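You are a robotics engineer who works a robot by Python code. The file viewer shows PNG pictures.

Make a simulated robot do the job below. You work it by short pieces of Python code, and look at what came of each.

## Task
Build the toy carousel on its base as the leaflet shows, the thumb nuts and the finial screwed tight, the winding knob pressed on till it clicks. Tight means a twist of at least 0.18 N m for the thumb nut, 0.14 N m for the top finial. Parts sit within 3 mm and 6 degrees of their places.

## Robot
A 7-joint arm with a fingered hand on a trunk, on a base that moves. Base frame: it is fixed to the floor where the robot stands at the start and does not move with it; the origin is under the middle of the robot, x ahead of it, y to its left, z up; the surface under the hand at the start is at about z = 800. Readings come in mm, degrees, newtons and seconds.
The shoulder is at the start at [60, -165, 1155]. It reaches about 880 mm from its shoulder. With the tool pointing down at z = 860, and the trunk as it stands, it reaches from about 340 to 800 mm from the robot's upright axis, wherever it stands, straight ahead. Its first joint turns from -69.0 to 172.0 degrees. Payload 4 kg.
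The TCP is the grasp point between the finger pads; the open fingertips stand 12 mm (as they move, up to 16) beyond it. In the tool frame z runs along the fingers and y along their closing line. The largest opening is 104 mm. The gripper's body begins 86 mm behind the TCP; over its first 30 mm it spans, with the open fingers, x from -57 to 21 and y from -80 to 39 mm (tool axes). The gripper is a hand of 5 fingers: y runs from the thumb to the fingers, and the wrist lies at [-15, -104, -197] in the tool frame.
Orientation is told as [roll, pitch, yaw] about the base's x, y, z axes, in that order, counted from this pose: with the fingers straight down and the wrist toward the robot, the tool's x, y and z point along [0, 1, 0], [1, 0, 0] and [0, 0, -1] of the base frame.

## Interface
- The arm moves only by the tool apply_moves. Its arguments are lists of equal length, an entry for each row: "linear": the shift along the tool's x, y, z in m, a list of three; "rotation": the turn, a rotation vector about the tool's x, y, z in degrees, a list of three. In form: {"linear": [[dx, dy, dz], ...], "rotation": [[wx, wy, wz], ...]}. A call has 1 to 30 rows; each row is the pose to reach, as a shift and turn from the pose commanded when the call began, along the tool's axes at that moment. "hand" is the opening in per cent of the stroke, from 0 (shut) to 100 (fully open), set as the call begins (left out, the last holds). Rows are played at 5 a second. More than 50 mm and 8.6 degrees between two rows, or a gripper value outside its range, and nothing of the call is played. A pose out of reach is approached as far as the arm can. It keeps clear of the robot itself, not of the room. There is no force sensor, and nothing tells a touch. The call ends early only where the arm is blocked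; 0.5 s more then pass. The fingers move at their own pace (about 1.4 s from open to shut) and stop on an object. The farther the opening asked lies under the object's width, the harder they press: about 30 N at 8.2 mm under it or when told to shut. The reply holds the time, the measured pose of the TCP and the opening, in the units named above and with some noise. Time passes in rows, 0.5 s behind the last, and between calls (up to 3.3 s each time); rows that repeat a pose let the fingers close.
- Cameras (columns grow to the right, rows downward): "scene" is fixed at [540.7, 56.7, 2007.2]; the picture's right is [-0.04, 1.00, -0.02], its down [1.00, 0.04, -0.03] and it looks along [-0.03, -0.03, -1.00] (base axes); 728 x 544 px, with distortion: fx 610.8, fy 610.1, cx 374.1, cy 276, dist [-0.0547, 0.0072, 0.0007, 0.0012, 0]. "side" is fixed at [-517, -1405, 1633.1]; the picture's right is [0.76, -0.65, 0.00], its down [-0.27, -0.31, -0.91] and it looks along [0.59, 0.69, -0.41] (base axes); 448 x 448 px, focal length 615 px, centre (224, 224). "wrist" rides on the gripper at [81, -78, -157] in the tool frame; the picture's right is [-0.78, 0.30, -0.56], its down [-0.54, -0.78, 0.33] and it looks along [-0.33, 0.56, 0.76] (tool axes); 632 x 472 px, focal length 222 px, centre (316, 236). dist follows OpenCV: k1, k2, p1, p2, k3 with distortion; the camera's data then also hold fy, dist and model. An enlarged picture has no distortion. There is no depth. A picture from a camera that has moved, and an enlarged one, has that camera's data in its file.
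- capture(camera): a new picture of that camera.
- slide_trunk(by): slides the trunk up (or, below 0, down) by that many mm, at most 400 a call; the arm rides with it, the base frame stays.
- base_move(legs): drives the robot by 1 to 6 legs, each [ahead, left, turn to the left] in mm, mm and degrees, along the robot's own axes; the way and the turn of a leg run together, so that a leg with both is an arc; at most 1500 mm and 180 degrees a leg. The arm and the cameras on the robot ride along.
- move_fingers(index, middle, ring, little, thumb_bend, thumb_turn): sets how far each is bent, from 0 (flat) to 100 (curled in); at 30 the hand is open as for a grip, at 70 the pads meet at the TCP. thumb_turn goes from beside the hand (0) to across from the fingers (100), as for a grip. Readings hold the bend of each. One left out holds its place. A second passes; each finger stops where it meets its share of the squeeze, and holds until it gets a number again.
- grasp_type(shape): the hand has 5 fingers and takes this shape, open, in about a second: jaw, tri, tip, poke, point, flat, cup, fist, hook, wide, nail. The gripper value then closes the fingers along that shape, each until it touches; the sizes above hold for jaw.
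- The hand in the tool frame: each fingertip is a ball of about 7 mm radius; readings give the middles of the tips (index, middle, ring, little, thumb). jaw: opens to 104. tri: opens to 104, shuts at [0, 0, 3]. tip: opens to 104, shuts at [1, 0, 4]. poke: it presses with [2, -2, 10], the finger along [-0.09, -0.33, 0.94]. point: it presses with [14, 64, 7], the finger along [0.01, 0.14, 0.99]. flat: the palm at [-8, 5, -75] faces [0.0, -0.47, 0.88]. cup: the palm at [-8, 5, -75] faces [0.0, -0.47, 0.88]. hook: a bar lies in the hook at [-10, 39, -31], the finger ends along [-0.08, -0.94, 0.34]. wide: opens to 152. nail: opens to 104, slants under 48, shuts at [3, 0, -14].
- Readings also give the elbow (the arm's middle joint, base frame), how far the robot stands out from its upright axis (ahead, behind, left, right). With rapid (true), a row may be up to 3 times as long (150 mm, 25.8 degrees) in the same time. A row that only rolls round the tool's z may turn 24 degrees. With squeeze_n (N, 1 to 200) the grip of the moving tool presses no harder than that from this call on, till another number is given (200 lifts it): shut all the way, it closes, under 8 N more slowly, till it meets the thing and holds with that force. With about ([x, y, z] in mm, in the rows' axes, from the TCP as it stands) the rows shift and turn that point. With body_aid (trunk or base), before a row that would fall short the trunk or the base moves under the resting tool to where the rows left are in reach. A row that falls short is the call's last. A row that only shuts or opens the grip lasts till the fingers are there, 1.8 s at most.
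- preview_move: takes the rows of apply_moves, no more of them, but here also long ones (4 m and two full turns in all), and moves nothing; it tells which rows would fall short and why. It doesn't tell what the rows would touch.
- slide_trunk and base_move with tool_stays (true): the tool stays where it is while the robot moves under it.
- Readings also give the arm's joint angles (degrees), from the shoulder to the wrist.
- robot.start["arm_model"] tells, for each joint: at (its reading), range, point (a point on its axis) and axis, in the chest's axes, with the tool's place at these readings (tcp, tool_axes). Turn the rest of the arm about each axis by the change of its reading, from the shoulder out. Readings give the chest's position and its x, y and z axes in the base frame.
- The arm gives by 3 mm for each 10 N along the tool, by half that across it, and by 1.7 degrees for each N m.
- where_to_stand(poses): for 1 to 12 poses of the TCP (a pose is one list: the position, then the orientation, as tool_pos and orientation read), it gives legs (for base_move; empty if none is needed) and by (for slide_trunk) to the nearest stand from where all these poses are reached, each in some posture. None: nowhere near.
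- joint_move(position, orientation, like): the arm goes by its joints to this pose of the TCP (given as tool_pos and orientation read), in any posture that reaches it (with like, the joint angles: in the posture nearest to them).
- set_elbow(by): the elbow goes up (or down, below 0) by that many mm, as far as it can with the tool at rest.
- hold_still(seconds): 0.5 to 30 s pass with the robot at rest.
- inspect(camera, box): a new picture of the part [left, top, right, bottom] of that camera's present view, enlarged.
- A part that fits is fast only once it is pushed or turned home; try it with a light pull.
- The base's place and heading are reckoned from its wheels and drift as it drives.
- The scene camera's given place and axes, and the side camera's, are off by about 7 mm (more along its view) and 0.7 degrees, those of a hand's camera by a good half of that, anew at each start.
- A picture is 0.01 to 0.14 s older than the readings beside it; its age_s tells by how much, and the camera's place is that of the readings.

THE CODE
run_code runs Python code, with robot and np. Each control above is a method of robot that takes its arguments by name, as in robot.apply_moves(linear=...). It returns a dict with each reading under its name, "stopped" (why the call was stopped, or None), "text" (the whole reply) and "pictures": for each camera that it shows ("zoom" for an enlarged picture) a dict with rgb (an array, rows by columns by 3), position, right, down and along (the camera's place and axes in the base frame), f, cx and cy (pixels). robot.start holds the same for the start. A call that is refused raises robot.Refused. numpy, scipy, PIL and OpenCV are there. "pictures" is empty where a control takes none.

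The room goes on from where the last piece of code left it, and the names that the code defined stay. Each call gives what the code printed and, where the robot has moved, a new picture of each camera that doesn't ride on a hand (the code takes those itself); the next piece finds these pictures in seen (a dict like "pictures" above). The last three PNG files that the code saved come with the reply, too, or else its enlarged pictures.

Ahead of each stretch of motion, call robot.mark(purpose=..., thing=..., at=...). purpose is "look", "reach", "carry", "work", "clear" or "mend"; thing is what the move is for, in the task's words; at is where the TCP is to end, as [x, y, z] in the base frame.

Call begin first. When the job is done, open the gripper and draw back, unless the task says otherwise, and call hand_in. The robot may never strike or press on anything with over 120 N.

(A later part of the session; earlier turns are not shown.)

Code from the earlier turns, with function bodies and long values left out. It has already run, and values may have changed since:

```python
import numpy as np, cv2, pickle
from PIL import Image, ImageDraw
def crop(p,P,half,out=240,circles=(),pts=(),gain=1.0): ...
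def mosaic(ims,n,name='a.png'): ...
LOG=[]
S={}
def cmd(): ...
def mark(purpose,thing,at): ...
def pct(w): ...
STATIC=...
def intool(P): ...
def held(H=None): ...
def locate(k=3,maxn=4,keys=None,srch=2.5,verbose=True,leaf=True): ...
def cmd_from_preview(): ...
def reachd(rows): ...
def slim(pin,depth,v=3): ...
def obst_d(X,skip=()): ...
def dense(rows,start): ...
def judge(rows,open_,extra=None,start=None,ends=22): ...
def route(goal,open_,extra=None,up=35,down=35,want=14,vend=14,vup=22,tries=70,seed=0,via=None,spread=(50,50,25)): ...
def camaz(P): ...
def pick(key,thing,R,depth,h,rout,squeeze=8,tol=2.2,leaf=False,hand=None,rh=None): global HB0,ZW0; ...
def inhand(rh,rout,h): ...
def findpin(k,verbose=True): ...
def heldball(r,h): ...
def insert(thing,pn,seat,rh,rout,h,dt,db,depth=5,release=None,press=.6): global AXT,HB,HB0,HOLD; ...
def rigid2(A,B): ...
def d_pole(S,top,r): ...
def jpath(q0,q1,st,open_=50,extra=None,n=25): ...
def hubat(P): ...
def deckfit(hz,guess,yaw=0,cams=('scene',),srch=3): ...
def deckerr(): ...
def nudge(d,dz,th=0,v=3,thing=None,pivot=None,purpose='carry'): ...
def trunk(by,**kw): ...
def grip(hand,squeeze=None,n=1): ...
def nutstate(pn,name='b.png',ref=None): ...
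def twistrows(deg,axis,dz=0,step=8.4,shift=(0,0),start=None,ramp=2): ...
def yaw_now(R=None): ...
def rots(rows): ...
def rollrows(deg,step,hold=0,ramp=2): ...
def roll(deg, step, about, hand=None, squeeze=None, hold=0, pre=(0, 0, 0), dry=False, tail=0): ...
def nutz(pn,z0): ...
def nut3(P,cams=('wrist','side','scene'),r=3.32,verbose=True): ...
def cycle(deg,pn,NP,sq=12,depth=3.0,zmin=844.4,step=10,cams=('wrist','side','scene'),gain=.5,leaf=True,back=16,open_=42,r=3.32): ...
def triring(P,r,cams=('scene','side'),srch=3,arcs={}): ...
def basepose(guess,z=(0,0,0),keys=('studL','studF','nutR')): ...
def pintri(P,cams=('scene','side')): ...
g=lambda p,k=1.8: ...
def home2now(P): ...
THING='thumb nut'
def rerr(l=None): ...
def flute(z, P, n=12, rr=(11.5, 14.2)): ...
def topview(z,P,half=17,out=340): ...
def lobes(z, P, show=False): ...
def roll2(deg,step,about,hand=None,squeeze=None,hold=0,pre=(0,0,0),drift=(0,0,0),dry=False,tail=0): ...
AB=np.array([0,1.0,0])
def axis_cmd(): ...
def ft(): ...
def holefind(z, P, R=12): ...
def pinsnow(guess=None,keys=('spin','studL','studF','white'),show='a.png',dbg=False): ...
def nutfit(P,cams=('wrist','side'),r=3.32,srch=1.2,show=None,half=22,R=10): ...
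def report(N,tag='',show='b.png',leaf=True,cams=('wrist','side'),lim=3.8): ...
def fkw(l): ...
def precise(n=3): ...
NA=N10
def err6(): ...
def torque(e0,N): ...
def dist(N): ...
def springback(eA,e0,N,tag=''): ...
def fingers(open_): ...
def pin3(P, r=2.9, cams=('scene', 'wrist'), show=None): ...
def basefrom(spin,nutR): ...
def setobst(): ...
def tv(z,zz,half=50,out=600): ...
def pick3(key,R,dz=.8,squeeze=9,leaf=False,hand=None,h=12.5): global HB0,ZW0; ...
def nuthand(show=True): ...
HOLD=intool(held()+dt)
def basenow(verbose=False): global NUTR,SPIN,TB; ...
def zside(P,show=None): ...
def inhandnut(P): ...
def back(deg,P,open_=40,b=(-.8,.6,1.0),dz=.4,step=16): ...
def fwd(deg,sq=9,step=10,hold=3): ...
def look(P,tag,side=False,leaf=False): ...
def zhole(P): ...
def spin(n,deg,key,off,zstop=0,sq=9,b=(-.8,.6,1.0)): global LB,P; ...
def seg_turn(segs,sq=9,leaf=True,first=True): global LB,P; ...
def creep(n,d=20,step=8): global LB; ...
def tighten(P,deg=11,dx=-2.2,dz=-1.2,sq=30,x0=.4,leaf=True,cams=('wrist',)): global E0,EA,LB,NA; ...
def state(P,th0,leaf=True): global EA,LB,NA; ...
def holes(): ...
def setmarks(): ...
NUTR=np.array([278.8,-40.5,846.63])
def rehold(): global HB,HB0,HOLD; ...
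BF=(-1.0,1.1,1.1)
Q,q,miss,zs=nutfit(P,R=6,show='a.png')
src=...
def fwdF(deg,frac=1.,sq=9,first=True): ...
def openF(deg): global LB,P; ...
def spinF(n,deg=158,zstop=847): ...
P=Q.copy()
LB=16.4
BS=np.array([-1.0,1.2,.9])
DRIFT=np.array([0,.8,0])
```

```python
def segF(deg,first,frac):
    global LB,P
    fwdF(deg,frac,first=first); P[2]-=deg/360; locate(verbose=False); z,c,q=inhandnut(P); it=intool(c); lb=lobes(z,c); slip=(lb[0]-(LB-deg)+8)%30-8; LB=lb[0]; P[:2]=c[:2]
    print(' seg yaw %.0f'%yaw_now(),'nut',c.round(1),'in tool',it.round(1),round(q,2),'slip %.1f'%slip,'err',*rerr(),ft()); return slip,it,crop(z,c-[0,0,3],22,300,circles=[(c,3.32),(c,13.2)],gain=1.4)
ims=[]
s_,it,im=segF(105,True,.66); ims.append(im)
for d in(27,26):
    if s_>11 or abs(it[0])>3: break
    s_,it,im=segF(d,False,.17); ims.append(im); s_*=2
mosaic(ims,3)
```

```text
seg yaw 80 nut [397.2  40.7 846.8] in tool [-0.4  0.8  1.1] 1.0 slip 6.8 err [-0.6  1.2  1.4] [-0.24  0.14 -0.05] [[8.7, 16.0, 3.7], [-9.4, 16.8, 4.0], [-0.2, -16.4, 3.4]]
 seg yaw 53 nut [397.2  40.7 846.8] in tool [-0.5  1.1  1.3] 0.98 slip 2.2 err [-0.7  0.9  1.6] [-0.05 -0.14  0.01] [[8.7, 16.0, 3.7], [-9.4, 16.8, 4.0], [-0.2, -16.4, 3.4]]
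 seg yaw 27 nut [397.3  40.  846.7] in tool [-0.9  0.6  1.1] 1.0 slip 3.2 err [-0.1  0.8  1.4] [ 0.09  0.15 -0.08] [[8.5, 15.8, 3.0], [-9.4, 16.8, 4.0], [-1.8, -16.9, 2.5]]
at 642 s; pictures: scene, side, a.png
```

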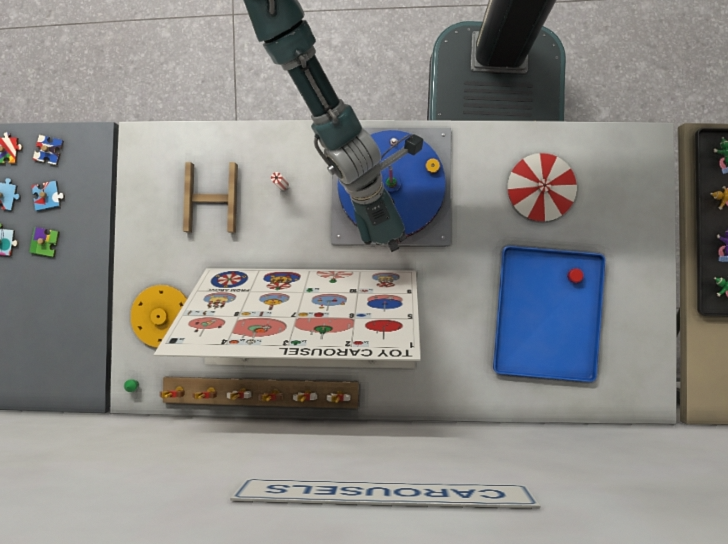

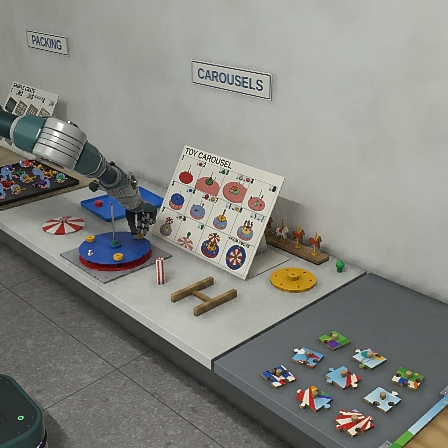

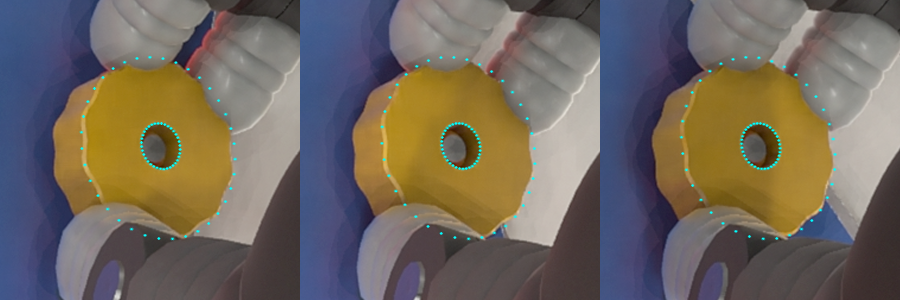

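```python
want=np.r_[P[:2],846.0]-[-.9,1.1,1.4]; pre=want-axis_cmd(); print(pre.round(1)); mark('work',THING,want)
roll2(-85,16,AB,hand=pct(34),hold=2,pre=pre); locate(); Q,q,miss,zs=nutfit(P,R=6); P=Q; print(Q.round(2),q,miss,intool(Q).round(1),lobes(zs[0],Q)); basenow(True); th0=S['th']
F,T=tighten(P,deg=20,dx=-.6,dz=-.4,sq=22,x0=0); print(*rerr())
```

```text
[ 0.9 -1.3 -1.9]
loc n 10 0 rms 0.68 sd [0.7 0.4 0.5] true-cmd [-1.5  2.4  1.2] [-0.2 -0.2 -0. ] true-cam [1.4 0.3 0.8] true-read [-0.2 -0.1  1.6]
[397.35  39.89 846.75] [1.0, 0.7] 0.08 [-0.  -0.5 -0.9] (12.9, 0.29, 269)
base [274.6 -37.5 846.6] 0.58 [311.1  40.4 973.7] 0.97 turn -2.7 True
pre [ 0.2 -0.6  0.8]
yaw 92 nut [397.7  40.7 846.8] 1.0 in tool [-0.7  1.3 -0.3] lobes (25.7, 0.23, 158) advance 17.5 base -2.4 [[9.4, 14.8, 4.4], [-9.5, 15.3, 4.3], [-0.8, -15.8, 1.8]] [16.8, 16.5, 17.1]
   load F(tool) [ 5.3 -3.9 -0.7] T tcp 0.016 T nut 0.012 bend [64.0, 63.0, 100.0, 100.0, 62.0, 100.0]
[-2.3  1.8  1.4] [-0.26 -0.05  0.01]
at 648 s; pictures: scene, side, a.png
```

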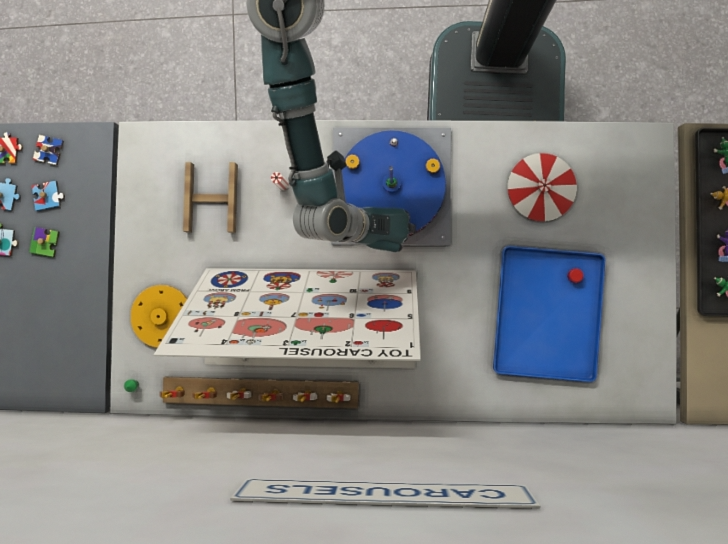

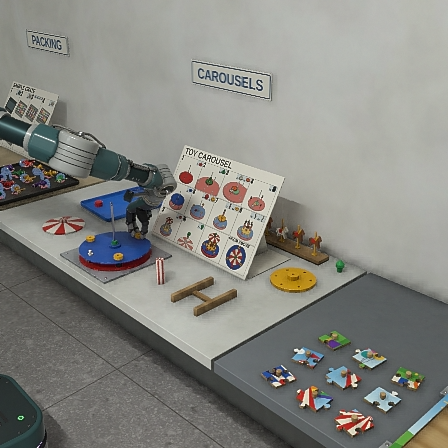

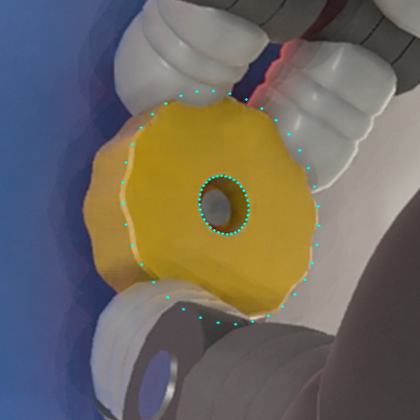

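```python
def more(deg=15,dx=-.3):
    global LB,th0
    z,c,q=inhandnut(NA); LB=lobes(z,c)[0]; th0=S['th']; R=cmd()[1]; roll2(deg,5,intool(NA)[:2],drift=R@np.array([dx,0,0])); F,T=state(P,th0); z,c,q=inhandnut(NA); adv=(LB-lobes(z,c)[0]+S['th']-th0+5)%30-5; print('   err',*rerr()); return adv,F,T
ims=[]
for i in range(3):
    adv,F,T=more(); ims.append(np.array(Image.open('a.png')))
    if adv<9 or T>.2 or abs(intool(NA)[0])>3 or np.hypot(*F[:2])>16: break
mosaic(ims,3)
```

```text
base [280.6 -36.  846.6] 0.36 [311.5  40.8 973.7] 0.98 turn -2.4 False
yaw 77 nut [397.6  40.8 846.8] 1.0 in tool [-0.4  0.7 -0.9] lobes (12.9, 0.24, 181) advance 13.5 base -2.4 [[9.1, 14.8, 2.2], [-9.5, 15.3, 4.3], [-1.4, -16.9, 1.7]] [17.0, 17.2, 17.7]
   load F(tool) [ 4.6 -1.1  1.2] T tcp -0.071 T nut -0.074 bend [65.0, 63.0, 100.0, 100.0, 62.0, 100.0]
   err [-2.2  2.4  0.9] [-0.11  0.11 -0.14]
yaw 62 nut [397.5  40.1 846.8] 0.96 in tool [ 0.1  0.4 -1.2] lobes (29.7, 0.27, 143) advance 13.1 base -2.7 [[10.2, 13.3, 3.5], [-9.5, 15.3, 4.3], [-0.4, -17.4, 2.8]] [16.4, 17.7, 17.8]
   load F(tool) [ 1.4 -4.7  2.2] T tcp 0.166 T nut 0.165 bend [65.0, 64.0, 100.0, 100.0, 63.0, 100.0]
   err [-2.   1.9  0.6] [-0.06 -0.08  0.27]
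base [271.1 -42.  846.6] 0.4 [311.4  40.2 973.7] 0.98 turn -2.7 False
yaw 47 nut [397.5  39.7 846.8] 0.8 in tool [-0.9  0.1 -1.1] lobes (18.5, 0.23, 83) advance 11.3 base -2.7 [[10.9, 12.3, 3.4], [-8.1, 16.0, 2.8], [2.0, -16.8, 2.2]] [16.9, 17.4, 17.2]
   load F(tool) [ 6.8 -5.7  1.8] T tcp 0.075 T nut 0.079 bend [66.0, 64.0, 100.0, 100.0, 62.0, 100.0]
   err [-2.8  2.5  0.7] [0.08 0.16 0.11]
at 652 s; pictures: scene, side, a.png
```

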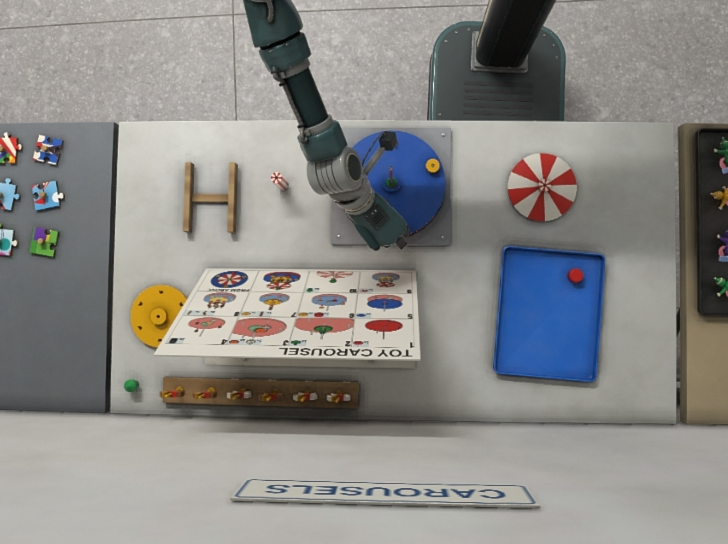

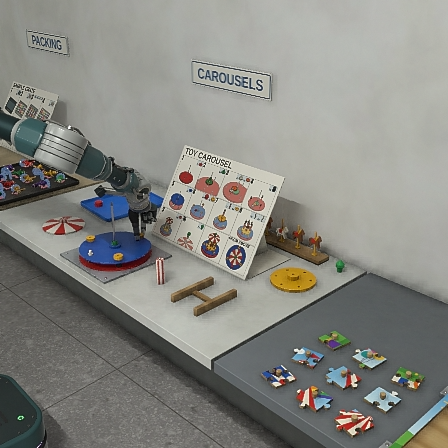

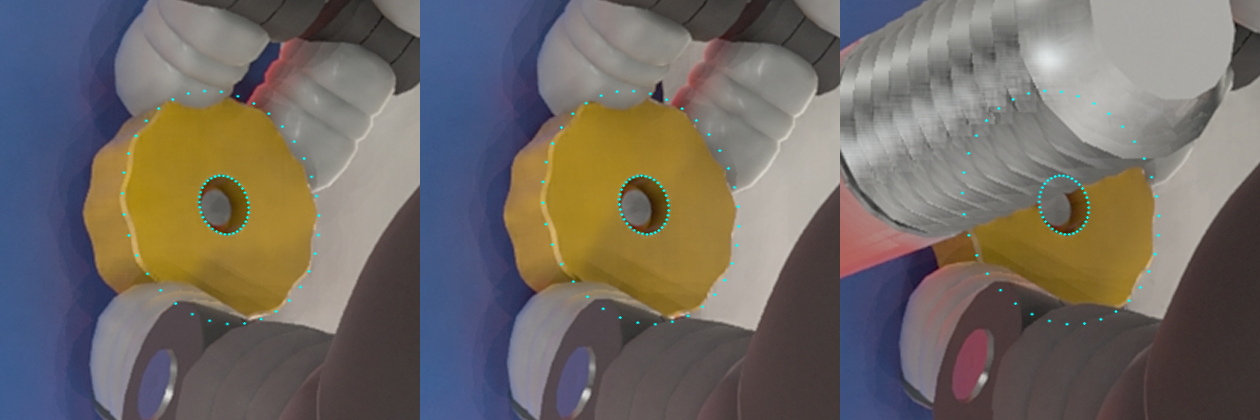

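```python
adv,F,T=more(17)
```

```text
yaw 30 nut [397.6  38.8 846.8] 0.99 in tool [-1.  -0.5 -1. ] lobes (13.9, 0.31, 141) advance 4.7 base -2.6 [[10.9, 12.3, 3.4], [-8.1, 15.3, 3.5], [-1.5, -17.2, 2.6]] [17.5, 17.3, 16.7]
   load F(tool) [ 2.1 -6.   1.4] T tcp 0.034 T nut 0.042 bend [66.0, 63.0, 100.0, 100.0, 62.0, 100.0]
   err [-2.4  2.2  0.8] [0.14 0.04 0.04]
at 654 s; pictures: scene, side, a.png
```

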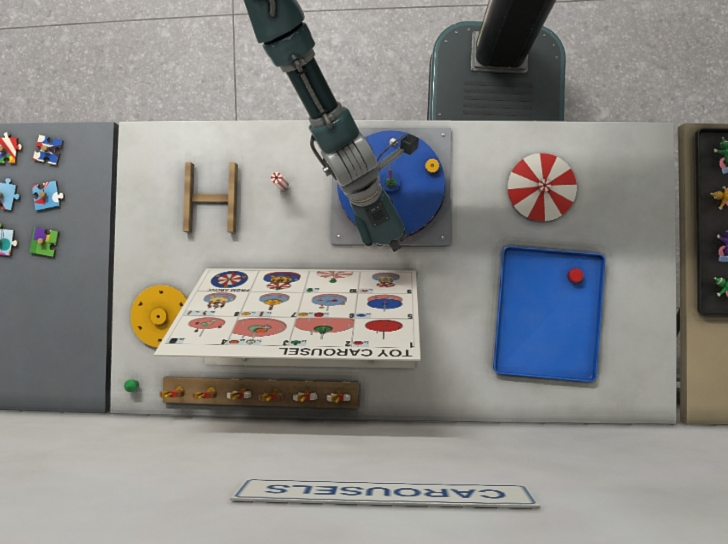

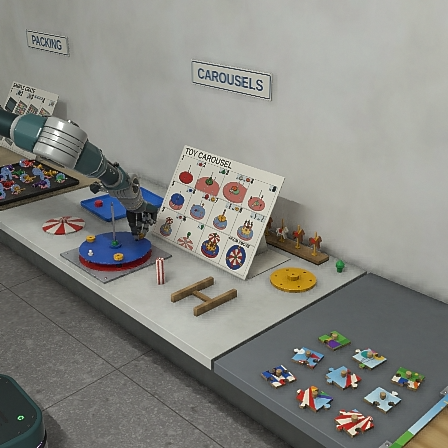

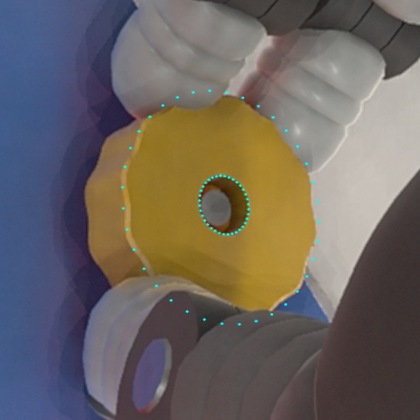

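```python
P[:2]=NA[:2]; want=np.r_[P[:2],845.5]-[-1.3,1.8,1.1]; pre=want-axis_cmd(); print(pre.round(1)); mark('work',THING,want)
roll2(-55,16,AB,hand=pct(33),hold=2,pre=pre); locate(); z,c,q=inhandnut(P); P[:2]=c[:2]; print(c.round(2),q,intool(c).round(1),lobes(z,c)); basenow(True); th0=S['th']
F,T=tighten(P,deg=12,dx=-1.2,dz=-.6,sq=22,x0=0); print(*rerr())
```

```text
[-2.  -1.2 -0.6]
loc n 6 0 rms 0.49 sd [0.7 0.5 0.6] true-cmd [-0.5  2.7  1.2] [ 0.  0. -0.] true-cam [-0.9 -0.4  0.8] true-read [-0.9  1.3 -0.3]
[397.81  38.51 846.75] 1.0 [ 0.5 -0.2 -1.2] (14.4, 0.27, 245)
base [274.8 -38.6 846.6] 0.53 [311.4  39.3 973.7] 0.97 turn -2.8 True
pre [-0.5 -0.4  0.8]
base [279.8 -42.5 846.6] 0.35 [311.4  39.3 973.7] 0.98 turn -2.8 False
yaw 73 nut [397.6  38.6 846.8] 1.0 in tool [ 0.5  1.  -0.7] lobes (10.3, 0.28, 163) advance 4.8 base -2.8 [[9.3, 15.0, 3.9], [-8.0, 15.7, 3.6], [-0.7, -15.7, 2.7]] [16.6, 17.0, 16.7]
   load F(tool) [ 6.7 -6.3 -1. ] T tcp 0.237 T nut 0.227 bend [64.0, 63.0, 100.0, 100.0, 63.0, 100.0]
[-1.7  2.   1.5] [-0.07  0.21  0.41]
at 659 s; pictures: scene, side, a.png
```

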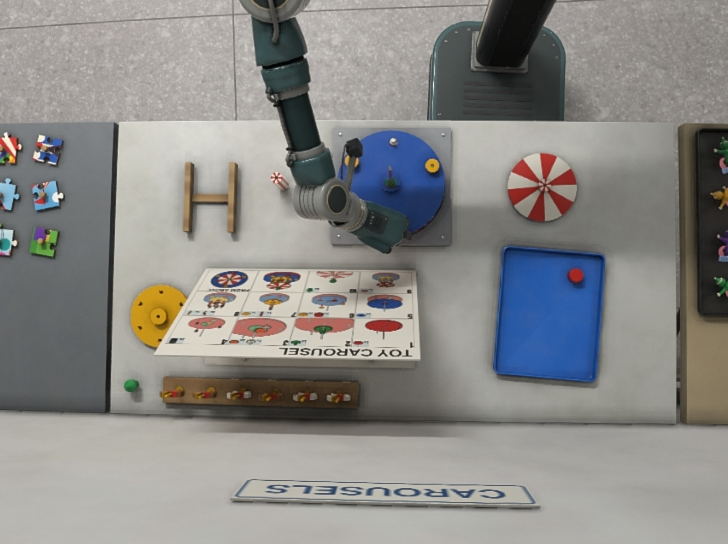

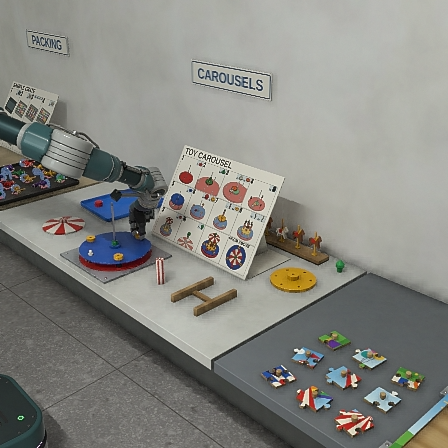

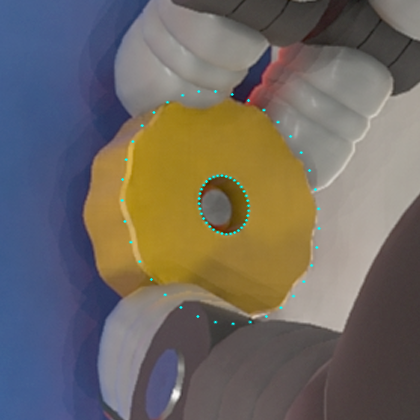

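```python
adv,F,T=more(12,-.6)
```

```text
yaw 61 nut [397.   38.  846.8] 0.98 in tool [ 3.   0.1 -1.1] lobes (5.2, 0.26, 159) advance 2.9 base -5.1 [[7.8, 16.1, 3.7], [-7.9, 12.5, 3.0], [-1.0, -17.3, 1.7]] [16.7, 16.5, 17.9]
   load F(tool) [-6.9 -8.4  0.2] T tcp -0.049 T nut -0.074 bend [63.0, 66.0, 100.0, 100.0, 62.0, 100.0]
   err [-0.2  1.1  1.1] [ 0.08 -0.27 -0.08]
at 660 s; pictures: scene, side, a.png
```

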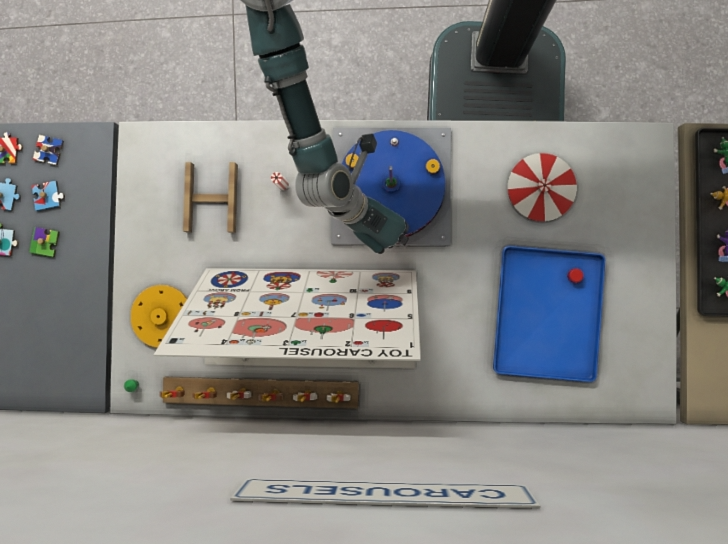

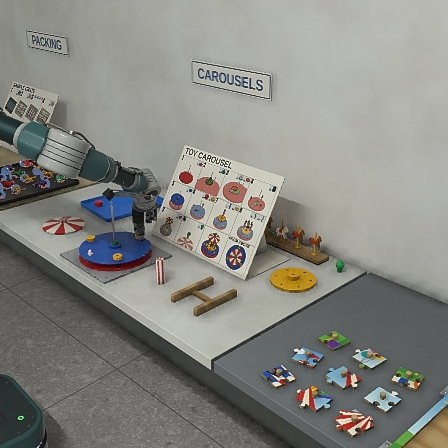

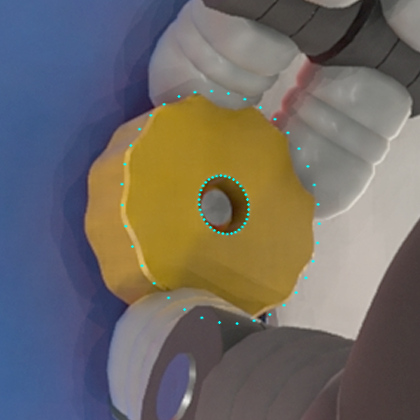

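```python
P[:2]=NA[:2]; want=np.r_[P[:2],845.5]-[-.9,2.0,1.1]; pre=want-axis_cmd(); print(pre.round(1)); mark('work',THING,want)
roll2(-24,12,AB,hand=pct(33),hold=2,pre=pre); locate(); z,c,q=inhandnut(P); P[:2]=c[:2]; print(c.round(2),q,intool(c).round(1),lobes(z,c)); basenow(True); th0=S['th']
F,T=tighten(P,deg=11,dx=-1.0,dz=-.6,sq=22,x0=0); print(*rerr())
```

```text
[-2.4 -0.2 -0.2]
loc n 11 0 rms 0.47 sd [0.6 0.5 0.5] true-cmd [-1.   1.5  1.5] [ 0.1 -0.3 -0.1] true-cam [ 2.1  0.  -0.2] true-read [ 0.1 -0.3  1.5]
[396.86  38.25 846.75] 1.0 [ 0.2  1.7 -0.9] (3.1, 0.28, 243)
base [273.1 -37.1 846.6] 0.57 [310.9  40.2 973.7] 0.97 turn -3.7 True
pre [-0.1  1.2  0.8]
base [275.8 -42.3 846.6] 0.39 [311.   40.  973.7] 0.98 turn -3.7 False
yaw 74 nut [397.   37.7 846.8] 1.0 in tool [-0.7  0.1 -1.1] lobes (3.4, 0.27, 131) advance -0.1 base -3.7 [[9.1, 12.9, 3.5], [-9.7, 15.9, 4.5], [-3.1, -17.9, 2.1]] [16.1, 18.2, 18.2]
   load F(tool) [ 9.4 -1.7  1.4] T tcp 0.052 T nut 0.052 bend [65.0, 64.0, 100.0, 100.0, 62.0, 100.0]
[-2.4  1.7  1. ] [-0.12  0.02  0.03]
at 665 s; pictures: scene, side, a.png
```

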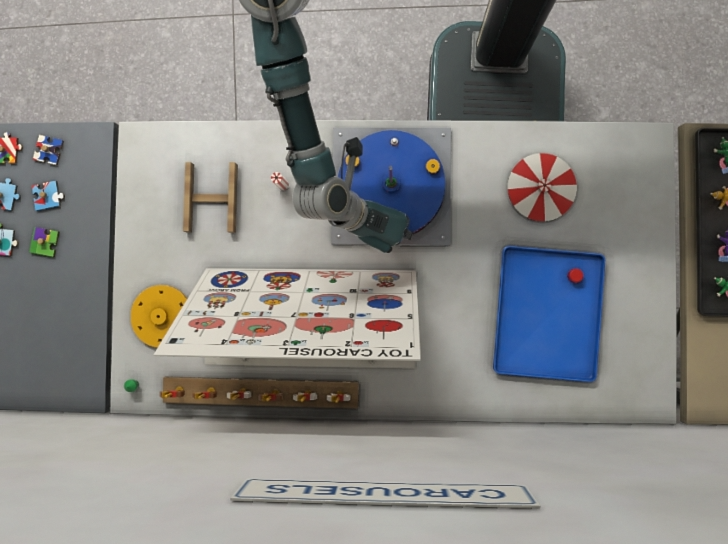

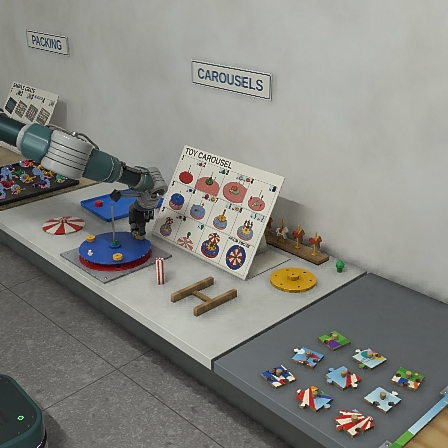

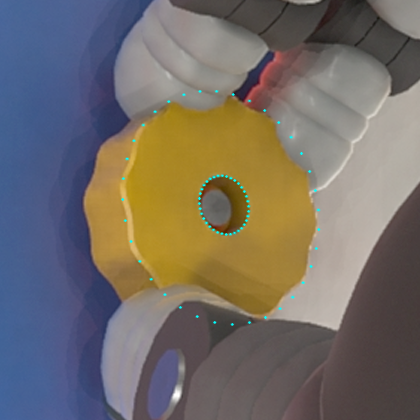

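```python
adv,F,T=more(6,-.5)
if T<.2 and abs(intool(NA)[0])<3: adv,F,T=more(6,-.5)
```

```text
yaw 68 nut [397.   37.9 846.8] 0.98 in tool [-1.   0.  -1.3] lobes (2.4, 0.26, 152) advance 0.7 base -3.9 [[9.1, 12.9, 3.5], [-9.7, 15.9, 4.5], [-3.7, -17.4, 2.1]] [16.4, 18.1, 17.6]
   load F(tool) [15.4 -1.5  1.8] T tcp 0.228 T nut 0.230 bend [65.0, 64.0, 100.0, 100.0, 62.0, 100.0]
   err [-3.2  2.2  0.9] [ 0.07 -0.07  0.33]
at 666 s; pictures: scene, side, a.png
```

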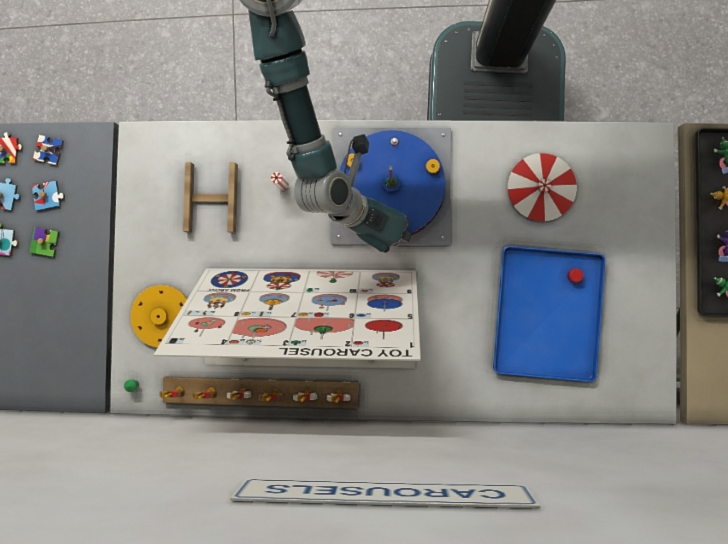

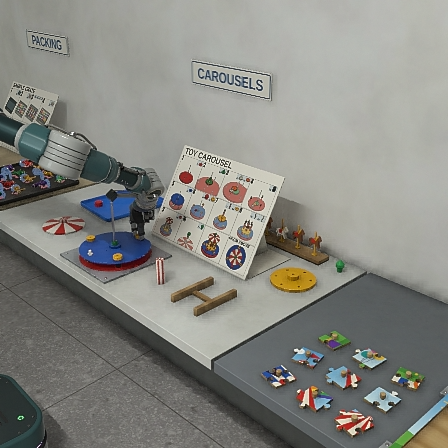

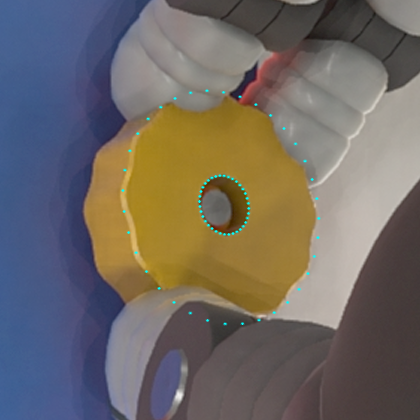

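```python
adv,F,T=more(3.5,-.2)
eA=err6(); NAo=NA.copy(); mark('clear',THING,cmd()[0]); grip(pct(40)); locate(); springback(eA,err6(),NAo); print((eA-err6()).round(2))
z,c,q=inhandnut(P); print(c.round(2),lobes(z,c)); basenow(True)
print([ (l['r']['orientation'],l['r']['tool_pos']) for l in LOG[-2:]])
```

```text
yaw 65 nut [397.1  37.9 846.8] 0.98 in tool [-0.8 -0.1 -1. ] lobes (0.3, 0.28, 129) advance 2.4 base -3.9 [[9.1, 12.9, 3.5], [-9.7, 15.9, 4.5], [-2.8, -17.2, 2.7]] [16.3, 18.3, 17.3]
   load F(tool) [14.5 -1.6  1.1] T tcp 0.221 T nut 0.223 bend [65.0, 64.0, 100.0, 100.0, 62.0, 100.0]
   err [-3.   2.2  1.1] [0.2  0.26 0.32]
t 668.5 p [399.4  37.2 846.6] err [-0.1  1.1  2. ] [ 0.4  0.2 -0.1] w 40.9 q [61, 65, -92, 81, 123, -40, -73] 
loc n 20 0 rms 3.75 sd [0.2 0.5 0.5] true-cmd [-0.4  1.1  1.8] [ 0.2  0.1 -0.1] true-cam [ 0.7 -0.1  0.3] true-read [-0.3  0.  -0.2]
 spring back: F [-17.6   7.3  -2.2] torque on the nut 0.238
[-2.64  1.1  -0.67 -0.    0.21  0.41]
[397.13  37.88 846.75] (29.9, 0.28, 266)
base [273.  -37.2 846.6] 0.49 [311.   40.  973.7] 0.99 turn -3.8 True
[([0.5, -0.2, 64.4], [398.4, 32.7, 844.5]), ([0.4, -0.3, 64.1], [401.2, 31.8, 846.7])]
at 669 s; pictures: scene, side, a.png
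```

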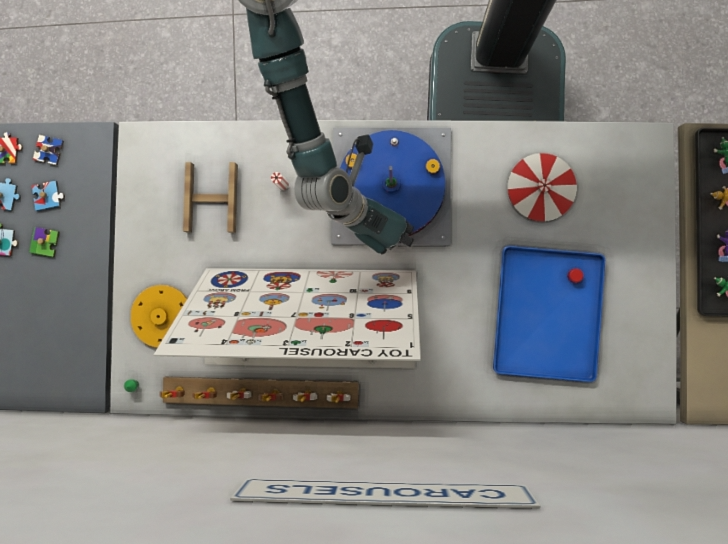

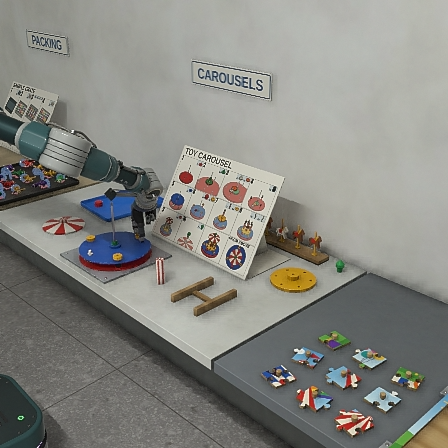

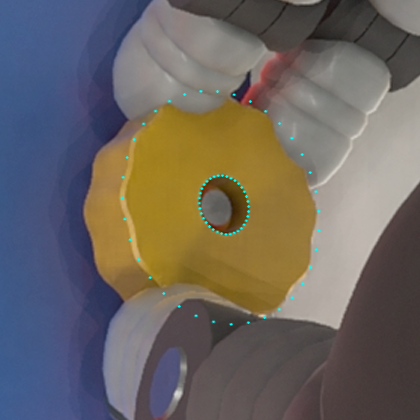

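```python
P[:2]=c[:2]; want=np.r_[P[:2],845.6]-[-.8,1.4,1.4]; pre=want-axis_cmd(); print(pre.round(1)); mark('work',THING,want)
roll2(-20,12,AB,hand=pct(33),hold=1,pre=pre); locate(); z,c,q=inhandnut(P); P[:2]=c[:2]; print(c.round(2),q,intool(c).round(1),lobes(z,c)); basenow(True); th0=S['th']
F,T=tighten(P,deg=18,dx=-1.5,dz=-.6,sq=22,x0=0); print(*rerr())
```

```text
[-1.9 -0.5 -0.4]
loc n 12 0 rms 0.39 sd [0.5 0.5 0.5] true-cmd [-0.4  1.3  2. ] [ 0.2 -0.  -0. ] true-cam [-0.4  0.7  1. ] true-read [0.9 0.6 0.6]
[397.5   39.12 846.75] 1.0 [ 0.1  2.4 -0.6] (0.1, 0.3, 257)
base [273.5 -37.  846.6] 0.54 [311.1  40.7 973.7] 0.96 turn -3.4 True
pre [0.  1.8 0.7]
yaw 67 nut [397.7  40.9 846.8] 0.98 in tool [-1.   1.6 -1.1] lobes (0.8, 0.23, 139) advance 0.1 base -2.6 [[9.1, 14.0, 5.0], [-8.7, 18.2, 2.6], [-4.0, -15.0, 2.5]] [16.0, 18.3, 16.9]
   load F(tool) [20.2  1.7  2.2] T tcp 0.016 T nut -0.019 bend [65.0, 63.0, 100.0, 100.0, 63.0, 100.0]
[-3.1  2.7  1.3] [-0.02 -0.03  0.02]
at 674 s; pictures: scene, side, a.png
```

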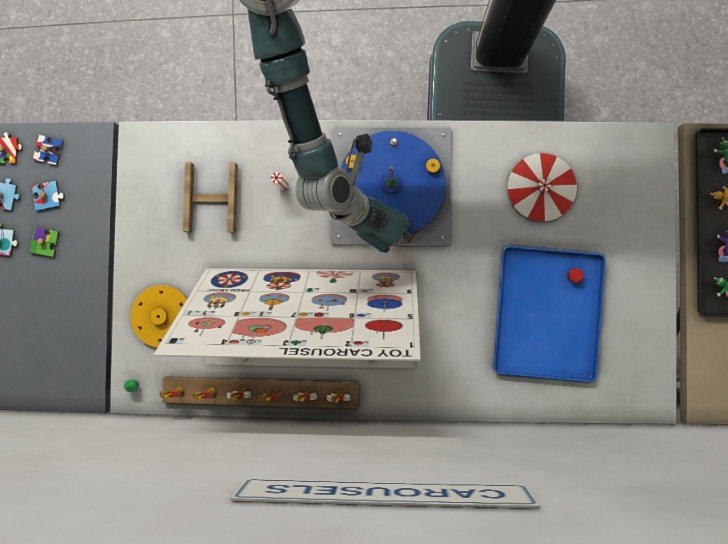

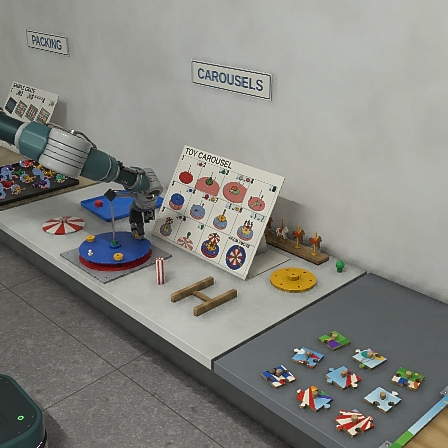

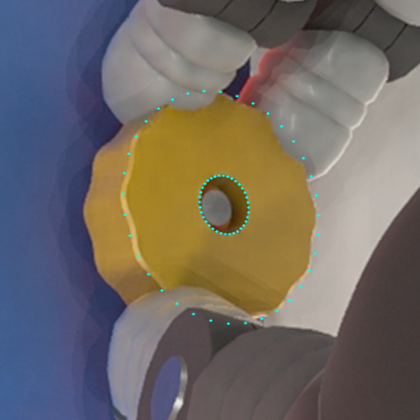

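```python
tot=0
for i in range(3):
    adv,F,T=more(5,0); tot+=adv
    if tot>4 or T>.3 or abs(intool(NA)[0])>3 or np.hypot(*F[:2])>27: break
```

```text
yaw 62 nut [397.6  40.6 846.8] 0.94 in tool [-0.6  1.5 -1.6] lobes (28.6, 0.25, 144) advance 2.6 base -2.5 [[9.1, 14.0, 5.0], [-8.7, 18.2, 2.6], [-4.0, -15.0, 2.5]] [15.8, 18.6, 16.8]
   load F(tool) [17.6 -1.4  3.9] T tcp 0.079 T nut 0.054 bend [64.0, 63.0, 100.0, 100.0, 63.0, 100.0]
   err [-2.9  2.3  0.8] [0.18 0.01 0.13]
yaw 56 nut [397.6  40.6 846.8] 0.91 in tool [-0.8  1.7 -1.4] lobes (23.4, 0.25, 163) advance 5.4 base -2.4 [[8.8, 14.8, 3.8], [-8.7, 18.2, 2.6], [-2.6, -14.4, 2.4]] [16.3, 18.3, 16.2]
   load F(tool) [18.4 -4.4  3. ] T tcp 0.191 T nut 0.164 bend [64.0, 63.0, 100.0, 100.0, 63.0, 100.0]
   err [-3.1  2.2  1.1] [ 0.21 -0.16  0.32]
at 675 s; pictures: scene, side, a.png
```

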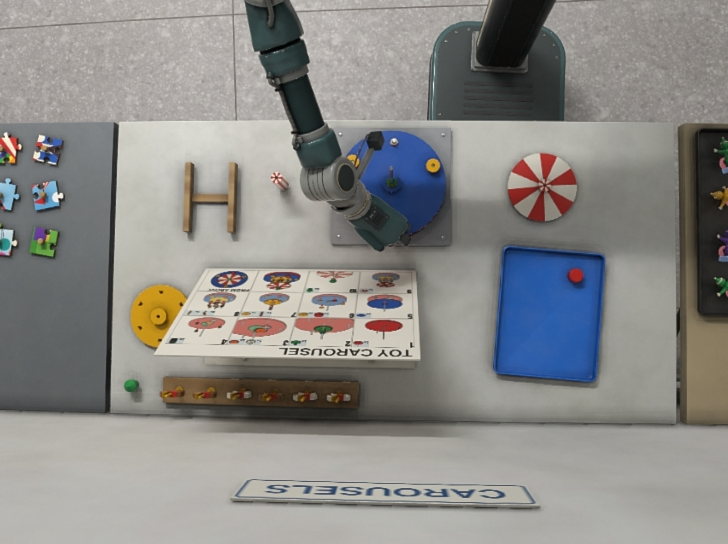

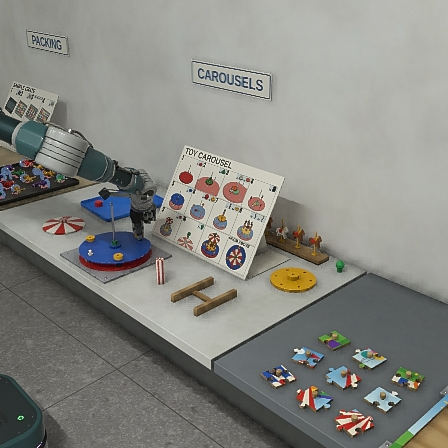

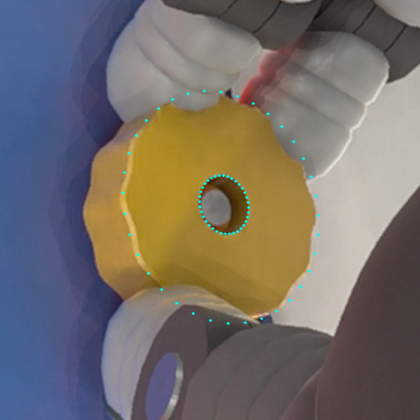

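```python
for i in range(2):
    adv,F,T=more(6,0)
    if adv<2.5 or T>.3 or abs(intool(NA)[0])>3 or np.hypot(*F[:2])>27: break
```

```text
base [270.4 -32.5 846.6] 0.46 [311.3  41.1 973.7] 0.98 turn -2.4 False
yaw 51 nut [397.5  40.5 846.8] 0.9 in tool [ 0.5  1.2 -1.1] lobes (9.8, 0.27, 177) advance 13.8 base -2.4 [[8.8, 14.8, 3.8], [-7.3, 15.9, 2.9], [0.8, -16.7, 2.2]] [16.0, 16.7, 17.9]
   load F(tool) [ 9.2 -3.3  2.2] T tcp 0.274 T nut 0.262 bend [63.0, 64.0, 100.0, 100.0, 62.0, 100.0]
   err [-1.8  1.7  1.3] [ 0.19 -0.04  0.46]
yaw 44 nut [398.6  32.6 846.8] 0.56 in tool [-5.8 -3.4 -1.4] lobes (0.0, 0.0, 0) advance 9.9 base -2.3 [[8.8, 14.8, 3.8], [-8.8, 17.2, 2.8], [2.1, -16.3, 1.9]] [23.3, 20.8, 15.1]
   load F(tool) [ 8.  -6.3  3.2] T tcp 0.120 T nut 0.183 bend [64.0, 64.0, 100.0, 100.0, 62.0, 100.0]
   err [-2.   1.4  1. ] [-0.08 -0.12  0.2 ]
at 677 s; pictures: scene, side, a.png
```

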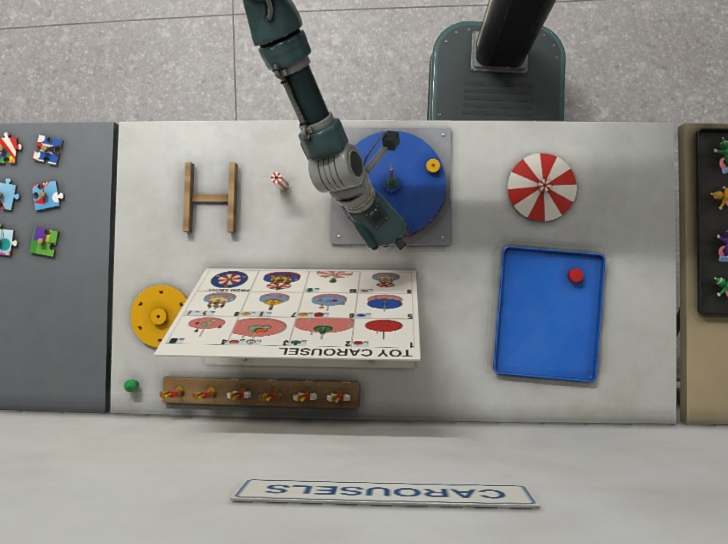

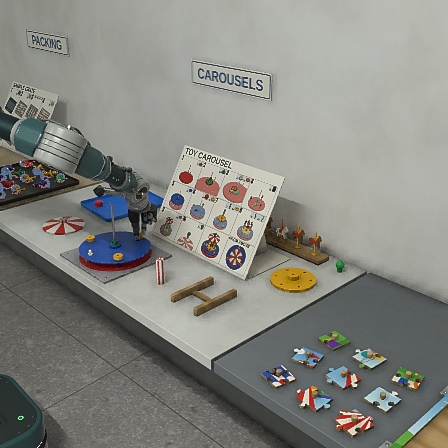

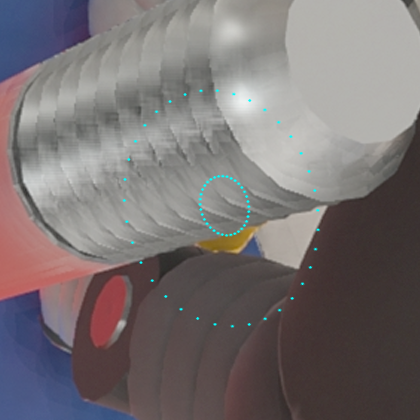

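```python
NA=np.array([397.5,40.5,846.75]); print(intool(NA).round(1)); LB=9.8-6; th0=S['th']
roll2(14,5,intool(NA)[:2]); F,T=state(P,th0); print(*rerr())
```

```text
[ 0.6  1.4 -1.4]
base [270.2 -31.7 846.6] 0.47 [311.4  41.1 973.7] 0.98 turn -2.3 False
yaw 30 nut [397.4  40.5 846.8] 0.88 in tool [-0.1  1.1 -1.5] lobes (23.5, 0.32, 155) advance 10.3 base -2.3 [[8.8, 14.8, 3.8], [-9.6, 16.9, 3.5], [1.1, -16.4, 2.4]] [16.3, 18.4, 17.5]
   load F(tool) [11.3 -6.5  3.2] T tcp 0.244 T nut 0.232 bend [64.0, 64.0, 100.0, 100.0, 63.0, 100.0]
[-2.2  2.2  1. ] [-0.12  0.11  0.41]
at 678 s; pictures: scene, side, a.png
```

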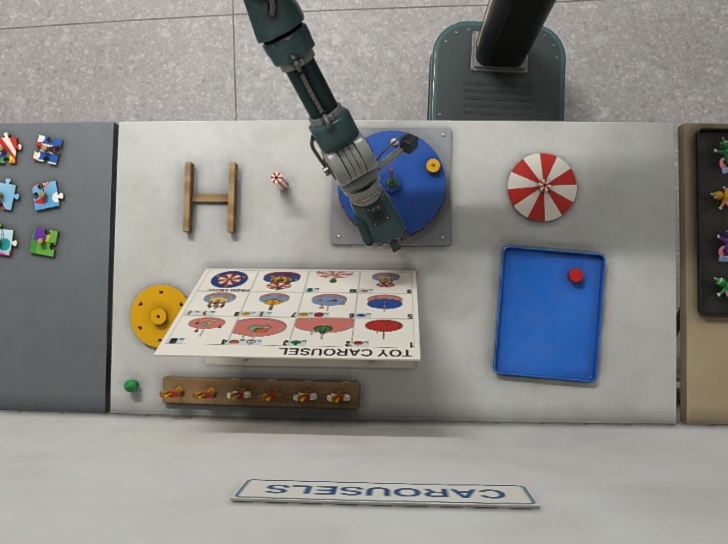

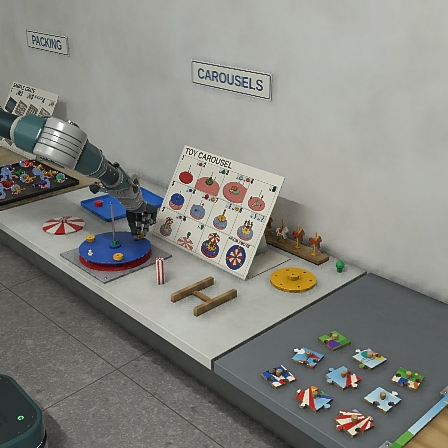

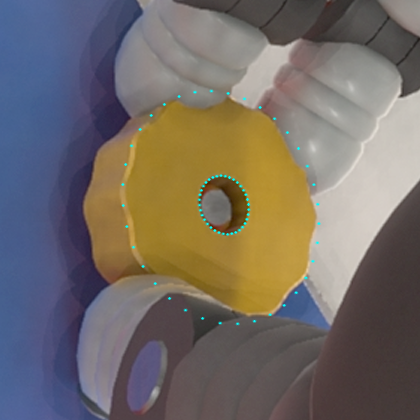

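```python
eA=err6(); NAo=NA.copy(); mark('clear',THING,cmd()[0]); grip(pct(40)); locate(); springback(eA,err6(),NAo); print((eA-err6()).round(2))
Q,q,miss,zs=nutfit(P,R=6,show='a.png'); print(Q.round(2),q,miss,lobes(zs[0],Q)); basenow(True)
print([ (l['r']['orientation'],l['r']['tool_pos']) for l in LOG[-2:]]); print(zside(np.r_[Q[:2],846.6])[:3],zside(np.r_[NUTR[:2],846.6])[:3])
```

```text
t 679.8 p [399.4  39.  844.6] err [0.9 1.2 0.3] [-0.2  0.  -0.1] w 41.6 q [70, 69, -108, 96, 73, -18, 5] 
loc n 31 0 rms 0.24 sd [0.2 0.4 0.5] true-cmd [0.2 1.3 1.4] [-0.2  0.   0. ] true-cam [ 0.4 -1.   0.5] true-read [-0.7  0.   1.1]
 spring back: F [-15.7   6.3  -1.4] torque on the nut 0.198
[-2.35  0.94 -0.43  0.11  0.09  0.36]
[397.55  40.45 846.69] [1.0, 0.69] 0.2 (23.5, 0.28, 268)
base [269.9 -32.2 846.6] 0.55 [311.4  41.1 973.7] 0.99 turn -2.3 False
[([0.0, 0.1, 30.5], [398.9, 33.4, 844.8]), ([-0.1, 0.1, 30.1], [401.3, 33.6, 844.7])]
(array([398.32,  39.78, 846.95]), 1.02, 175) (array([274.68, -37.17, 846.62]), -0.6, 171)
at 680 s; pictures: scene, side, a.png
```

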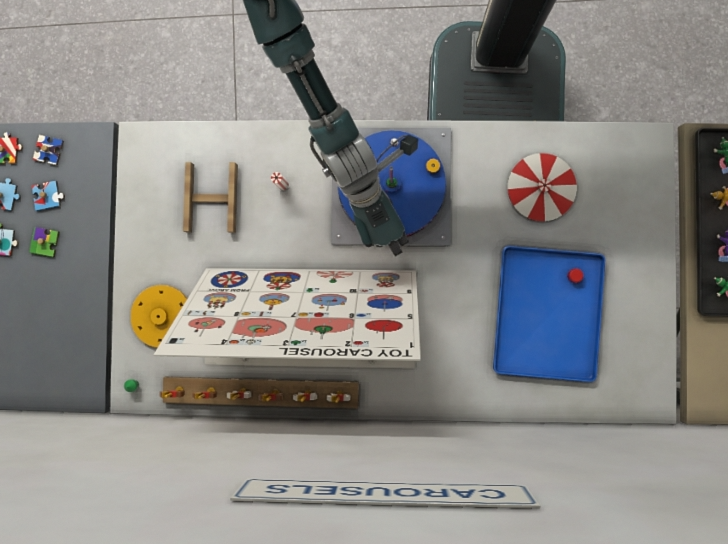

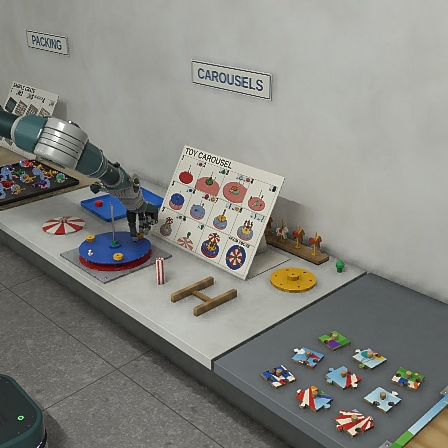

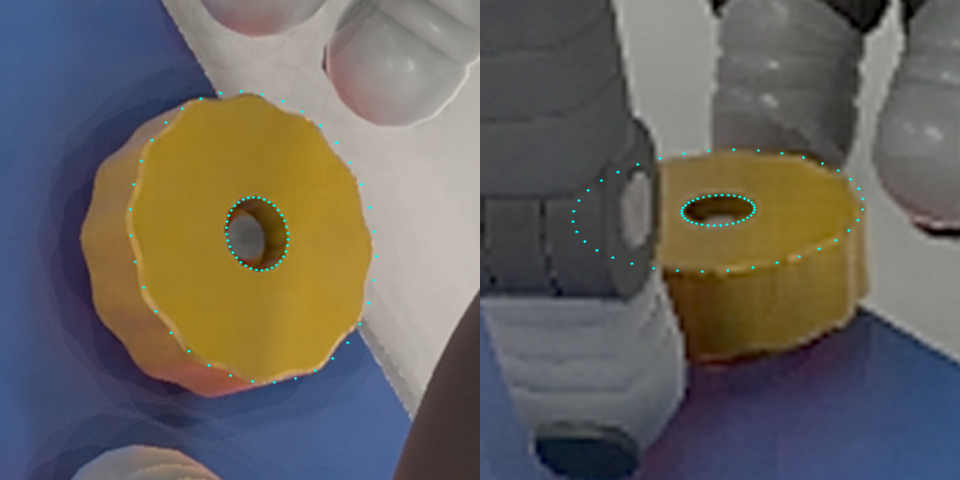

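```python
P[:2]=Q[:2]; want=np.r_[P[:2],846.1]-[-.7,1.5,1.4]; pre=want-axis_cmd(); print(pre.round(1)); mark('work',THING,want)
roll2(-85,16,AB,hand=pct(33),hold=1,pre=pre); locate(); Q,q,miss,zs=nutfit(P,R=6); P=Q; print(Q.round(2),q,miss,intool(Q).round(1),lobes(zs[0],Q)); basenow(True); th0=S['th']
F,T=tighten(P,deg=22,dx=-1.2,dz=-.4,sq=22,x0=0); print(*rerr()); tot=0
for i in range(4):
    adv,F,T=more(10,0); tot+=adv
    if adv<3 and i>0 or abs(intool(NA)[0])>3 or np.hypot(*F[:2])>27: break
print(tot)
```

```text
[-1.2  0.7  0.4]
loc n 10 0 rms 0.43 sd [0.6 0.4 0.5] true-cmd [0.  2.5 0.9] [-0.1 -0.3 -0.1] true-cam [ 1.8 -0.3 -0.1] true-read [0.8 1.3 0.2]
[397.7   40.55 846.4 ] [1.0, 0.77] 0.02 [ 0.9  0.4 -0.8] (23.5, 0.28, 288)
base [275.  -36.8 846.6] 0.58 [311.3  41.  973.7] 0.97 turn -2.7 True
pre [-0.8 -0.2  0.8]
yaw 94 nut [397.6  40.4 846.4] 1.0 in tool [-0.4  0.7 -0.5] lobes (22.6, 0.24, 160) advance 0.5 base -2.9 [[9.3, 13.9, 2.9], [-8.6, 16.0, 4.0], [-2.8, -16.6, 2.7]] [16.4, 17.4, 17.4]
   load F(tool) [11.7 -6.5  0.4] T tcp 0.067 T nut 0.061 bend [65.0, 63.0, 100.0, 100.0, 62.0, 100.0]
[-1.7  1.5  0.8] [-0.01 -0.12 -0.02]
yaw 84 nut [397.6  40.1 846.4] 1.0 in tool [ 0.6  0.9 -0.6] lobes (23.8, 0.29, 171) advance -1.3 base -2.9 [[10.2, 14.8, 3.8], [-9.0, 15.0, 2.9], [-2.8, -16.6, 2.7]] [16.9, 17.0, 17.9]
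   load F(tool) [  3.6 -12.1   0.7] T tcp 0.258 T nut 0.248 bend [64.0, 65.0, 100.0, 100.0, 62.0, 100.0]
   err [-0.7  0.8  0.7] [0.19 0.16 0.31]
base [278.9 -40.7 846.6] 0.45 [310.8  40.8 973.7] 0.98 turn -2.9 False
yaw 74 nut [397.4  39.8 846.4] 0.99 in tool [ 3.8  0.  -0.1] lobes (23.9, 0.29, 121) advance -0.1 base -2.9 [[8.7, 16.0, 4.3], [-8.9, 11.9, 2.7], [-2.1, -15.7, 2.0]] [16.7, 17.4, 16.8]
   load F(tool) [-19.1  -9.1  -0.9] T tcp 0.160 T nut 0.126 bend [63.0, 67.0, 100.0, 100.0, 62.0, 100.0]
   err [2.4 0.4 1.3] [-0.15 -0.4   0.14]
-0.6378897485303883
at 689 s; pictures: scene, side, a.png
```

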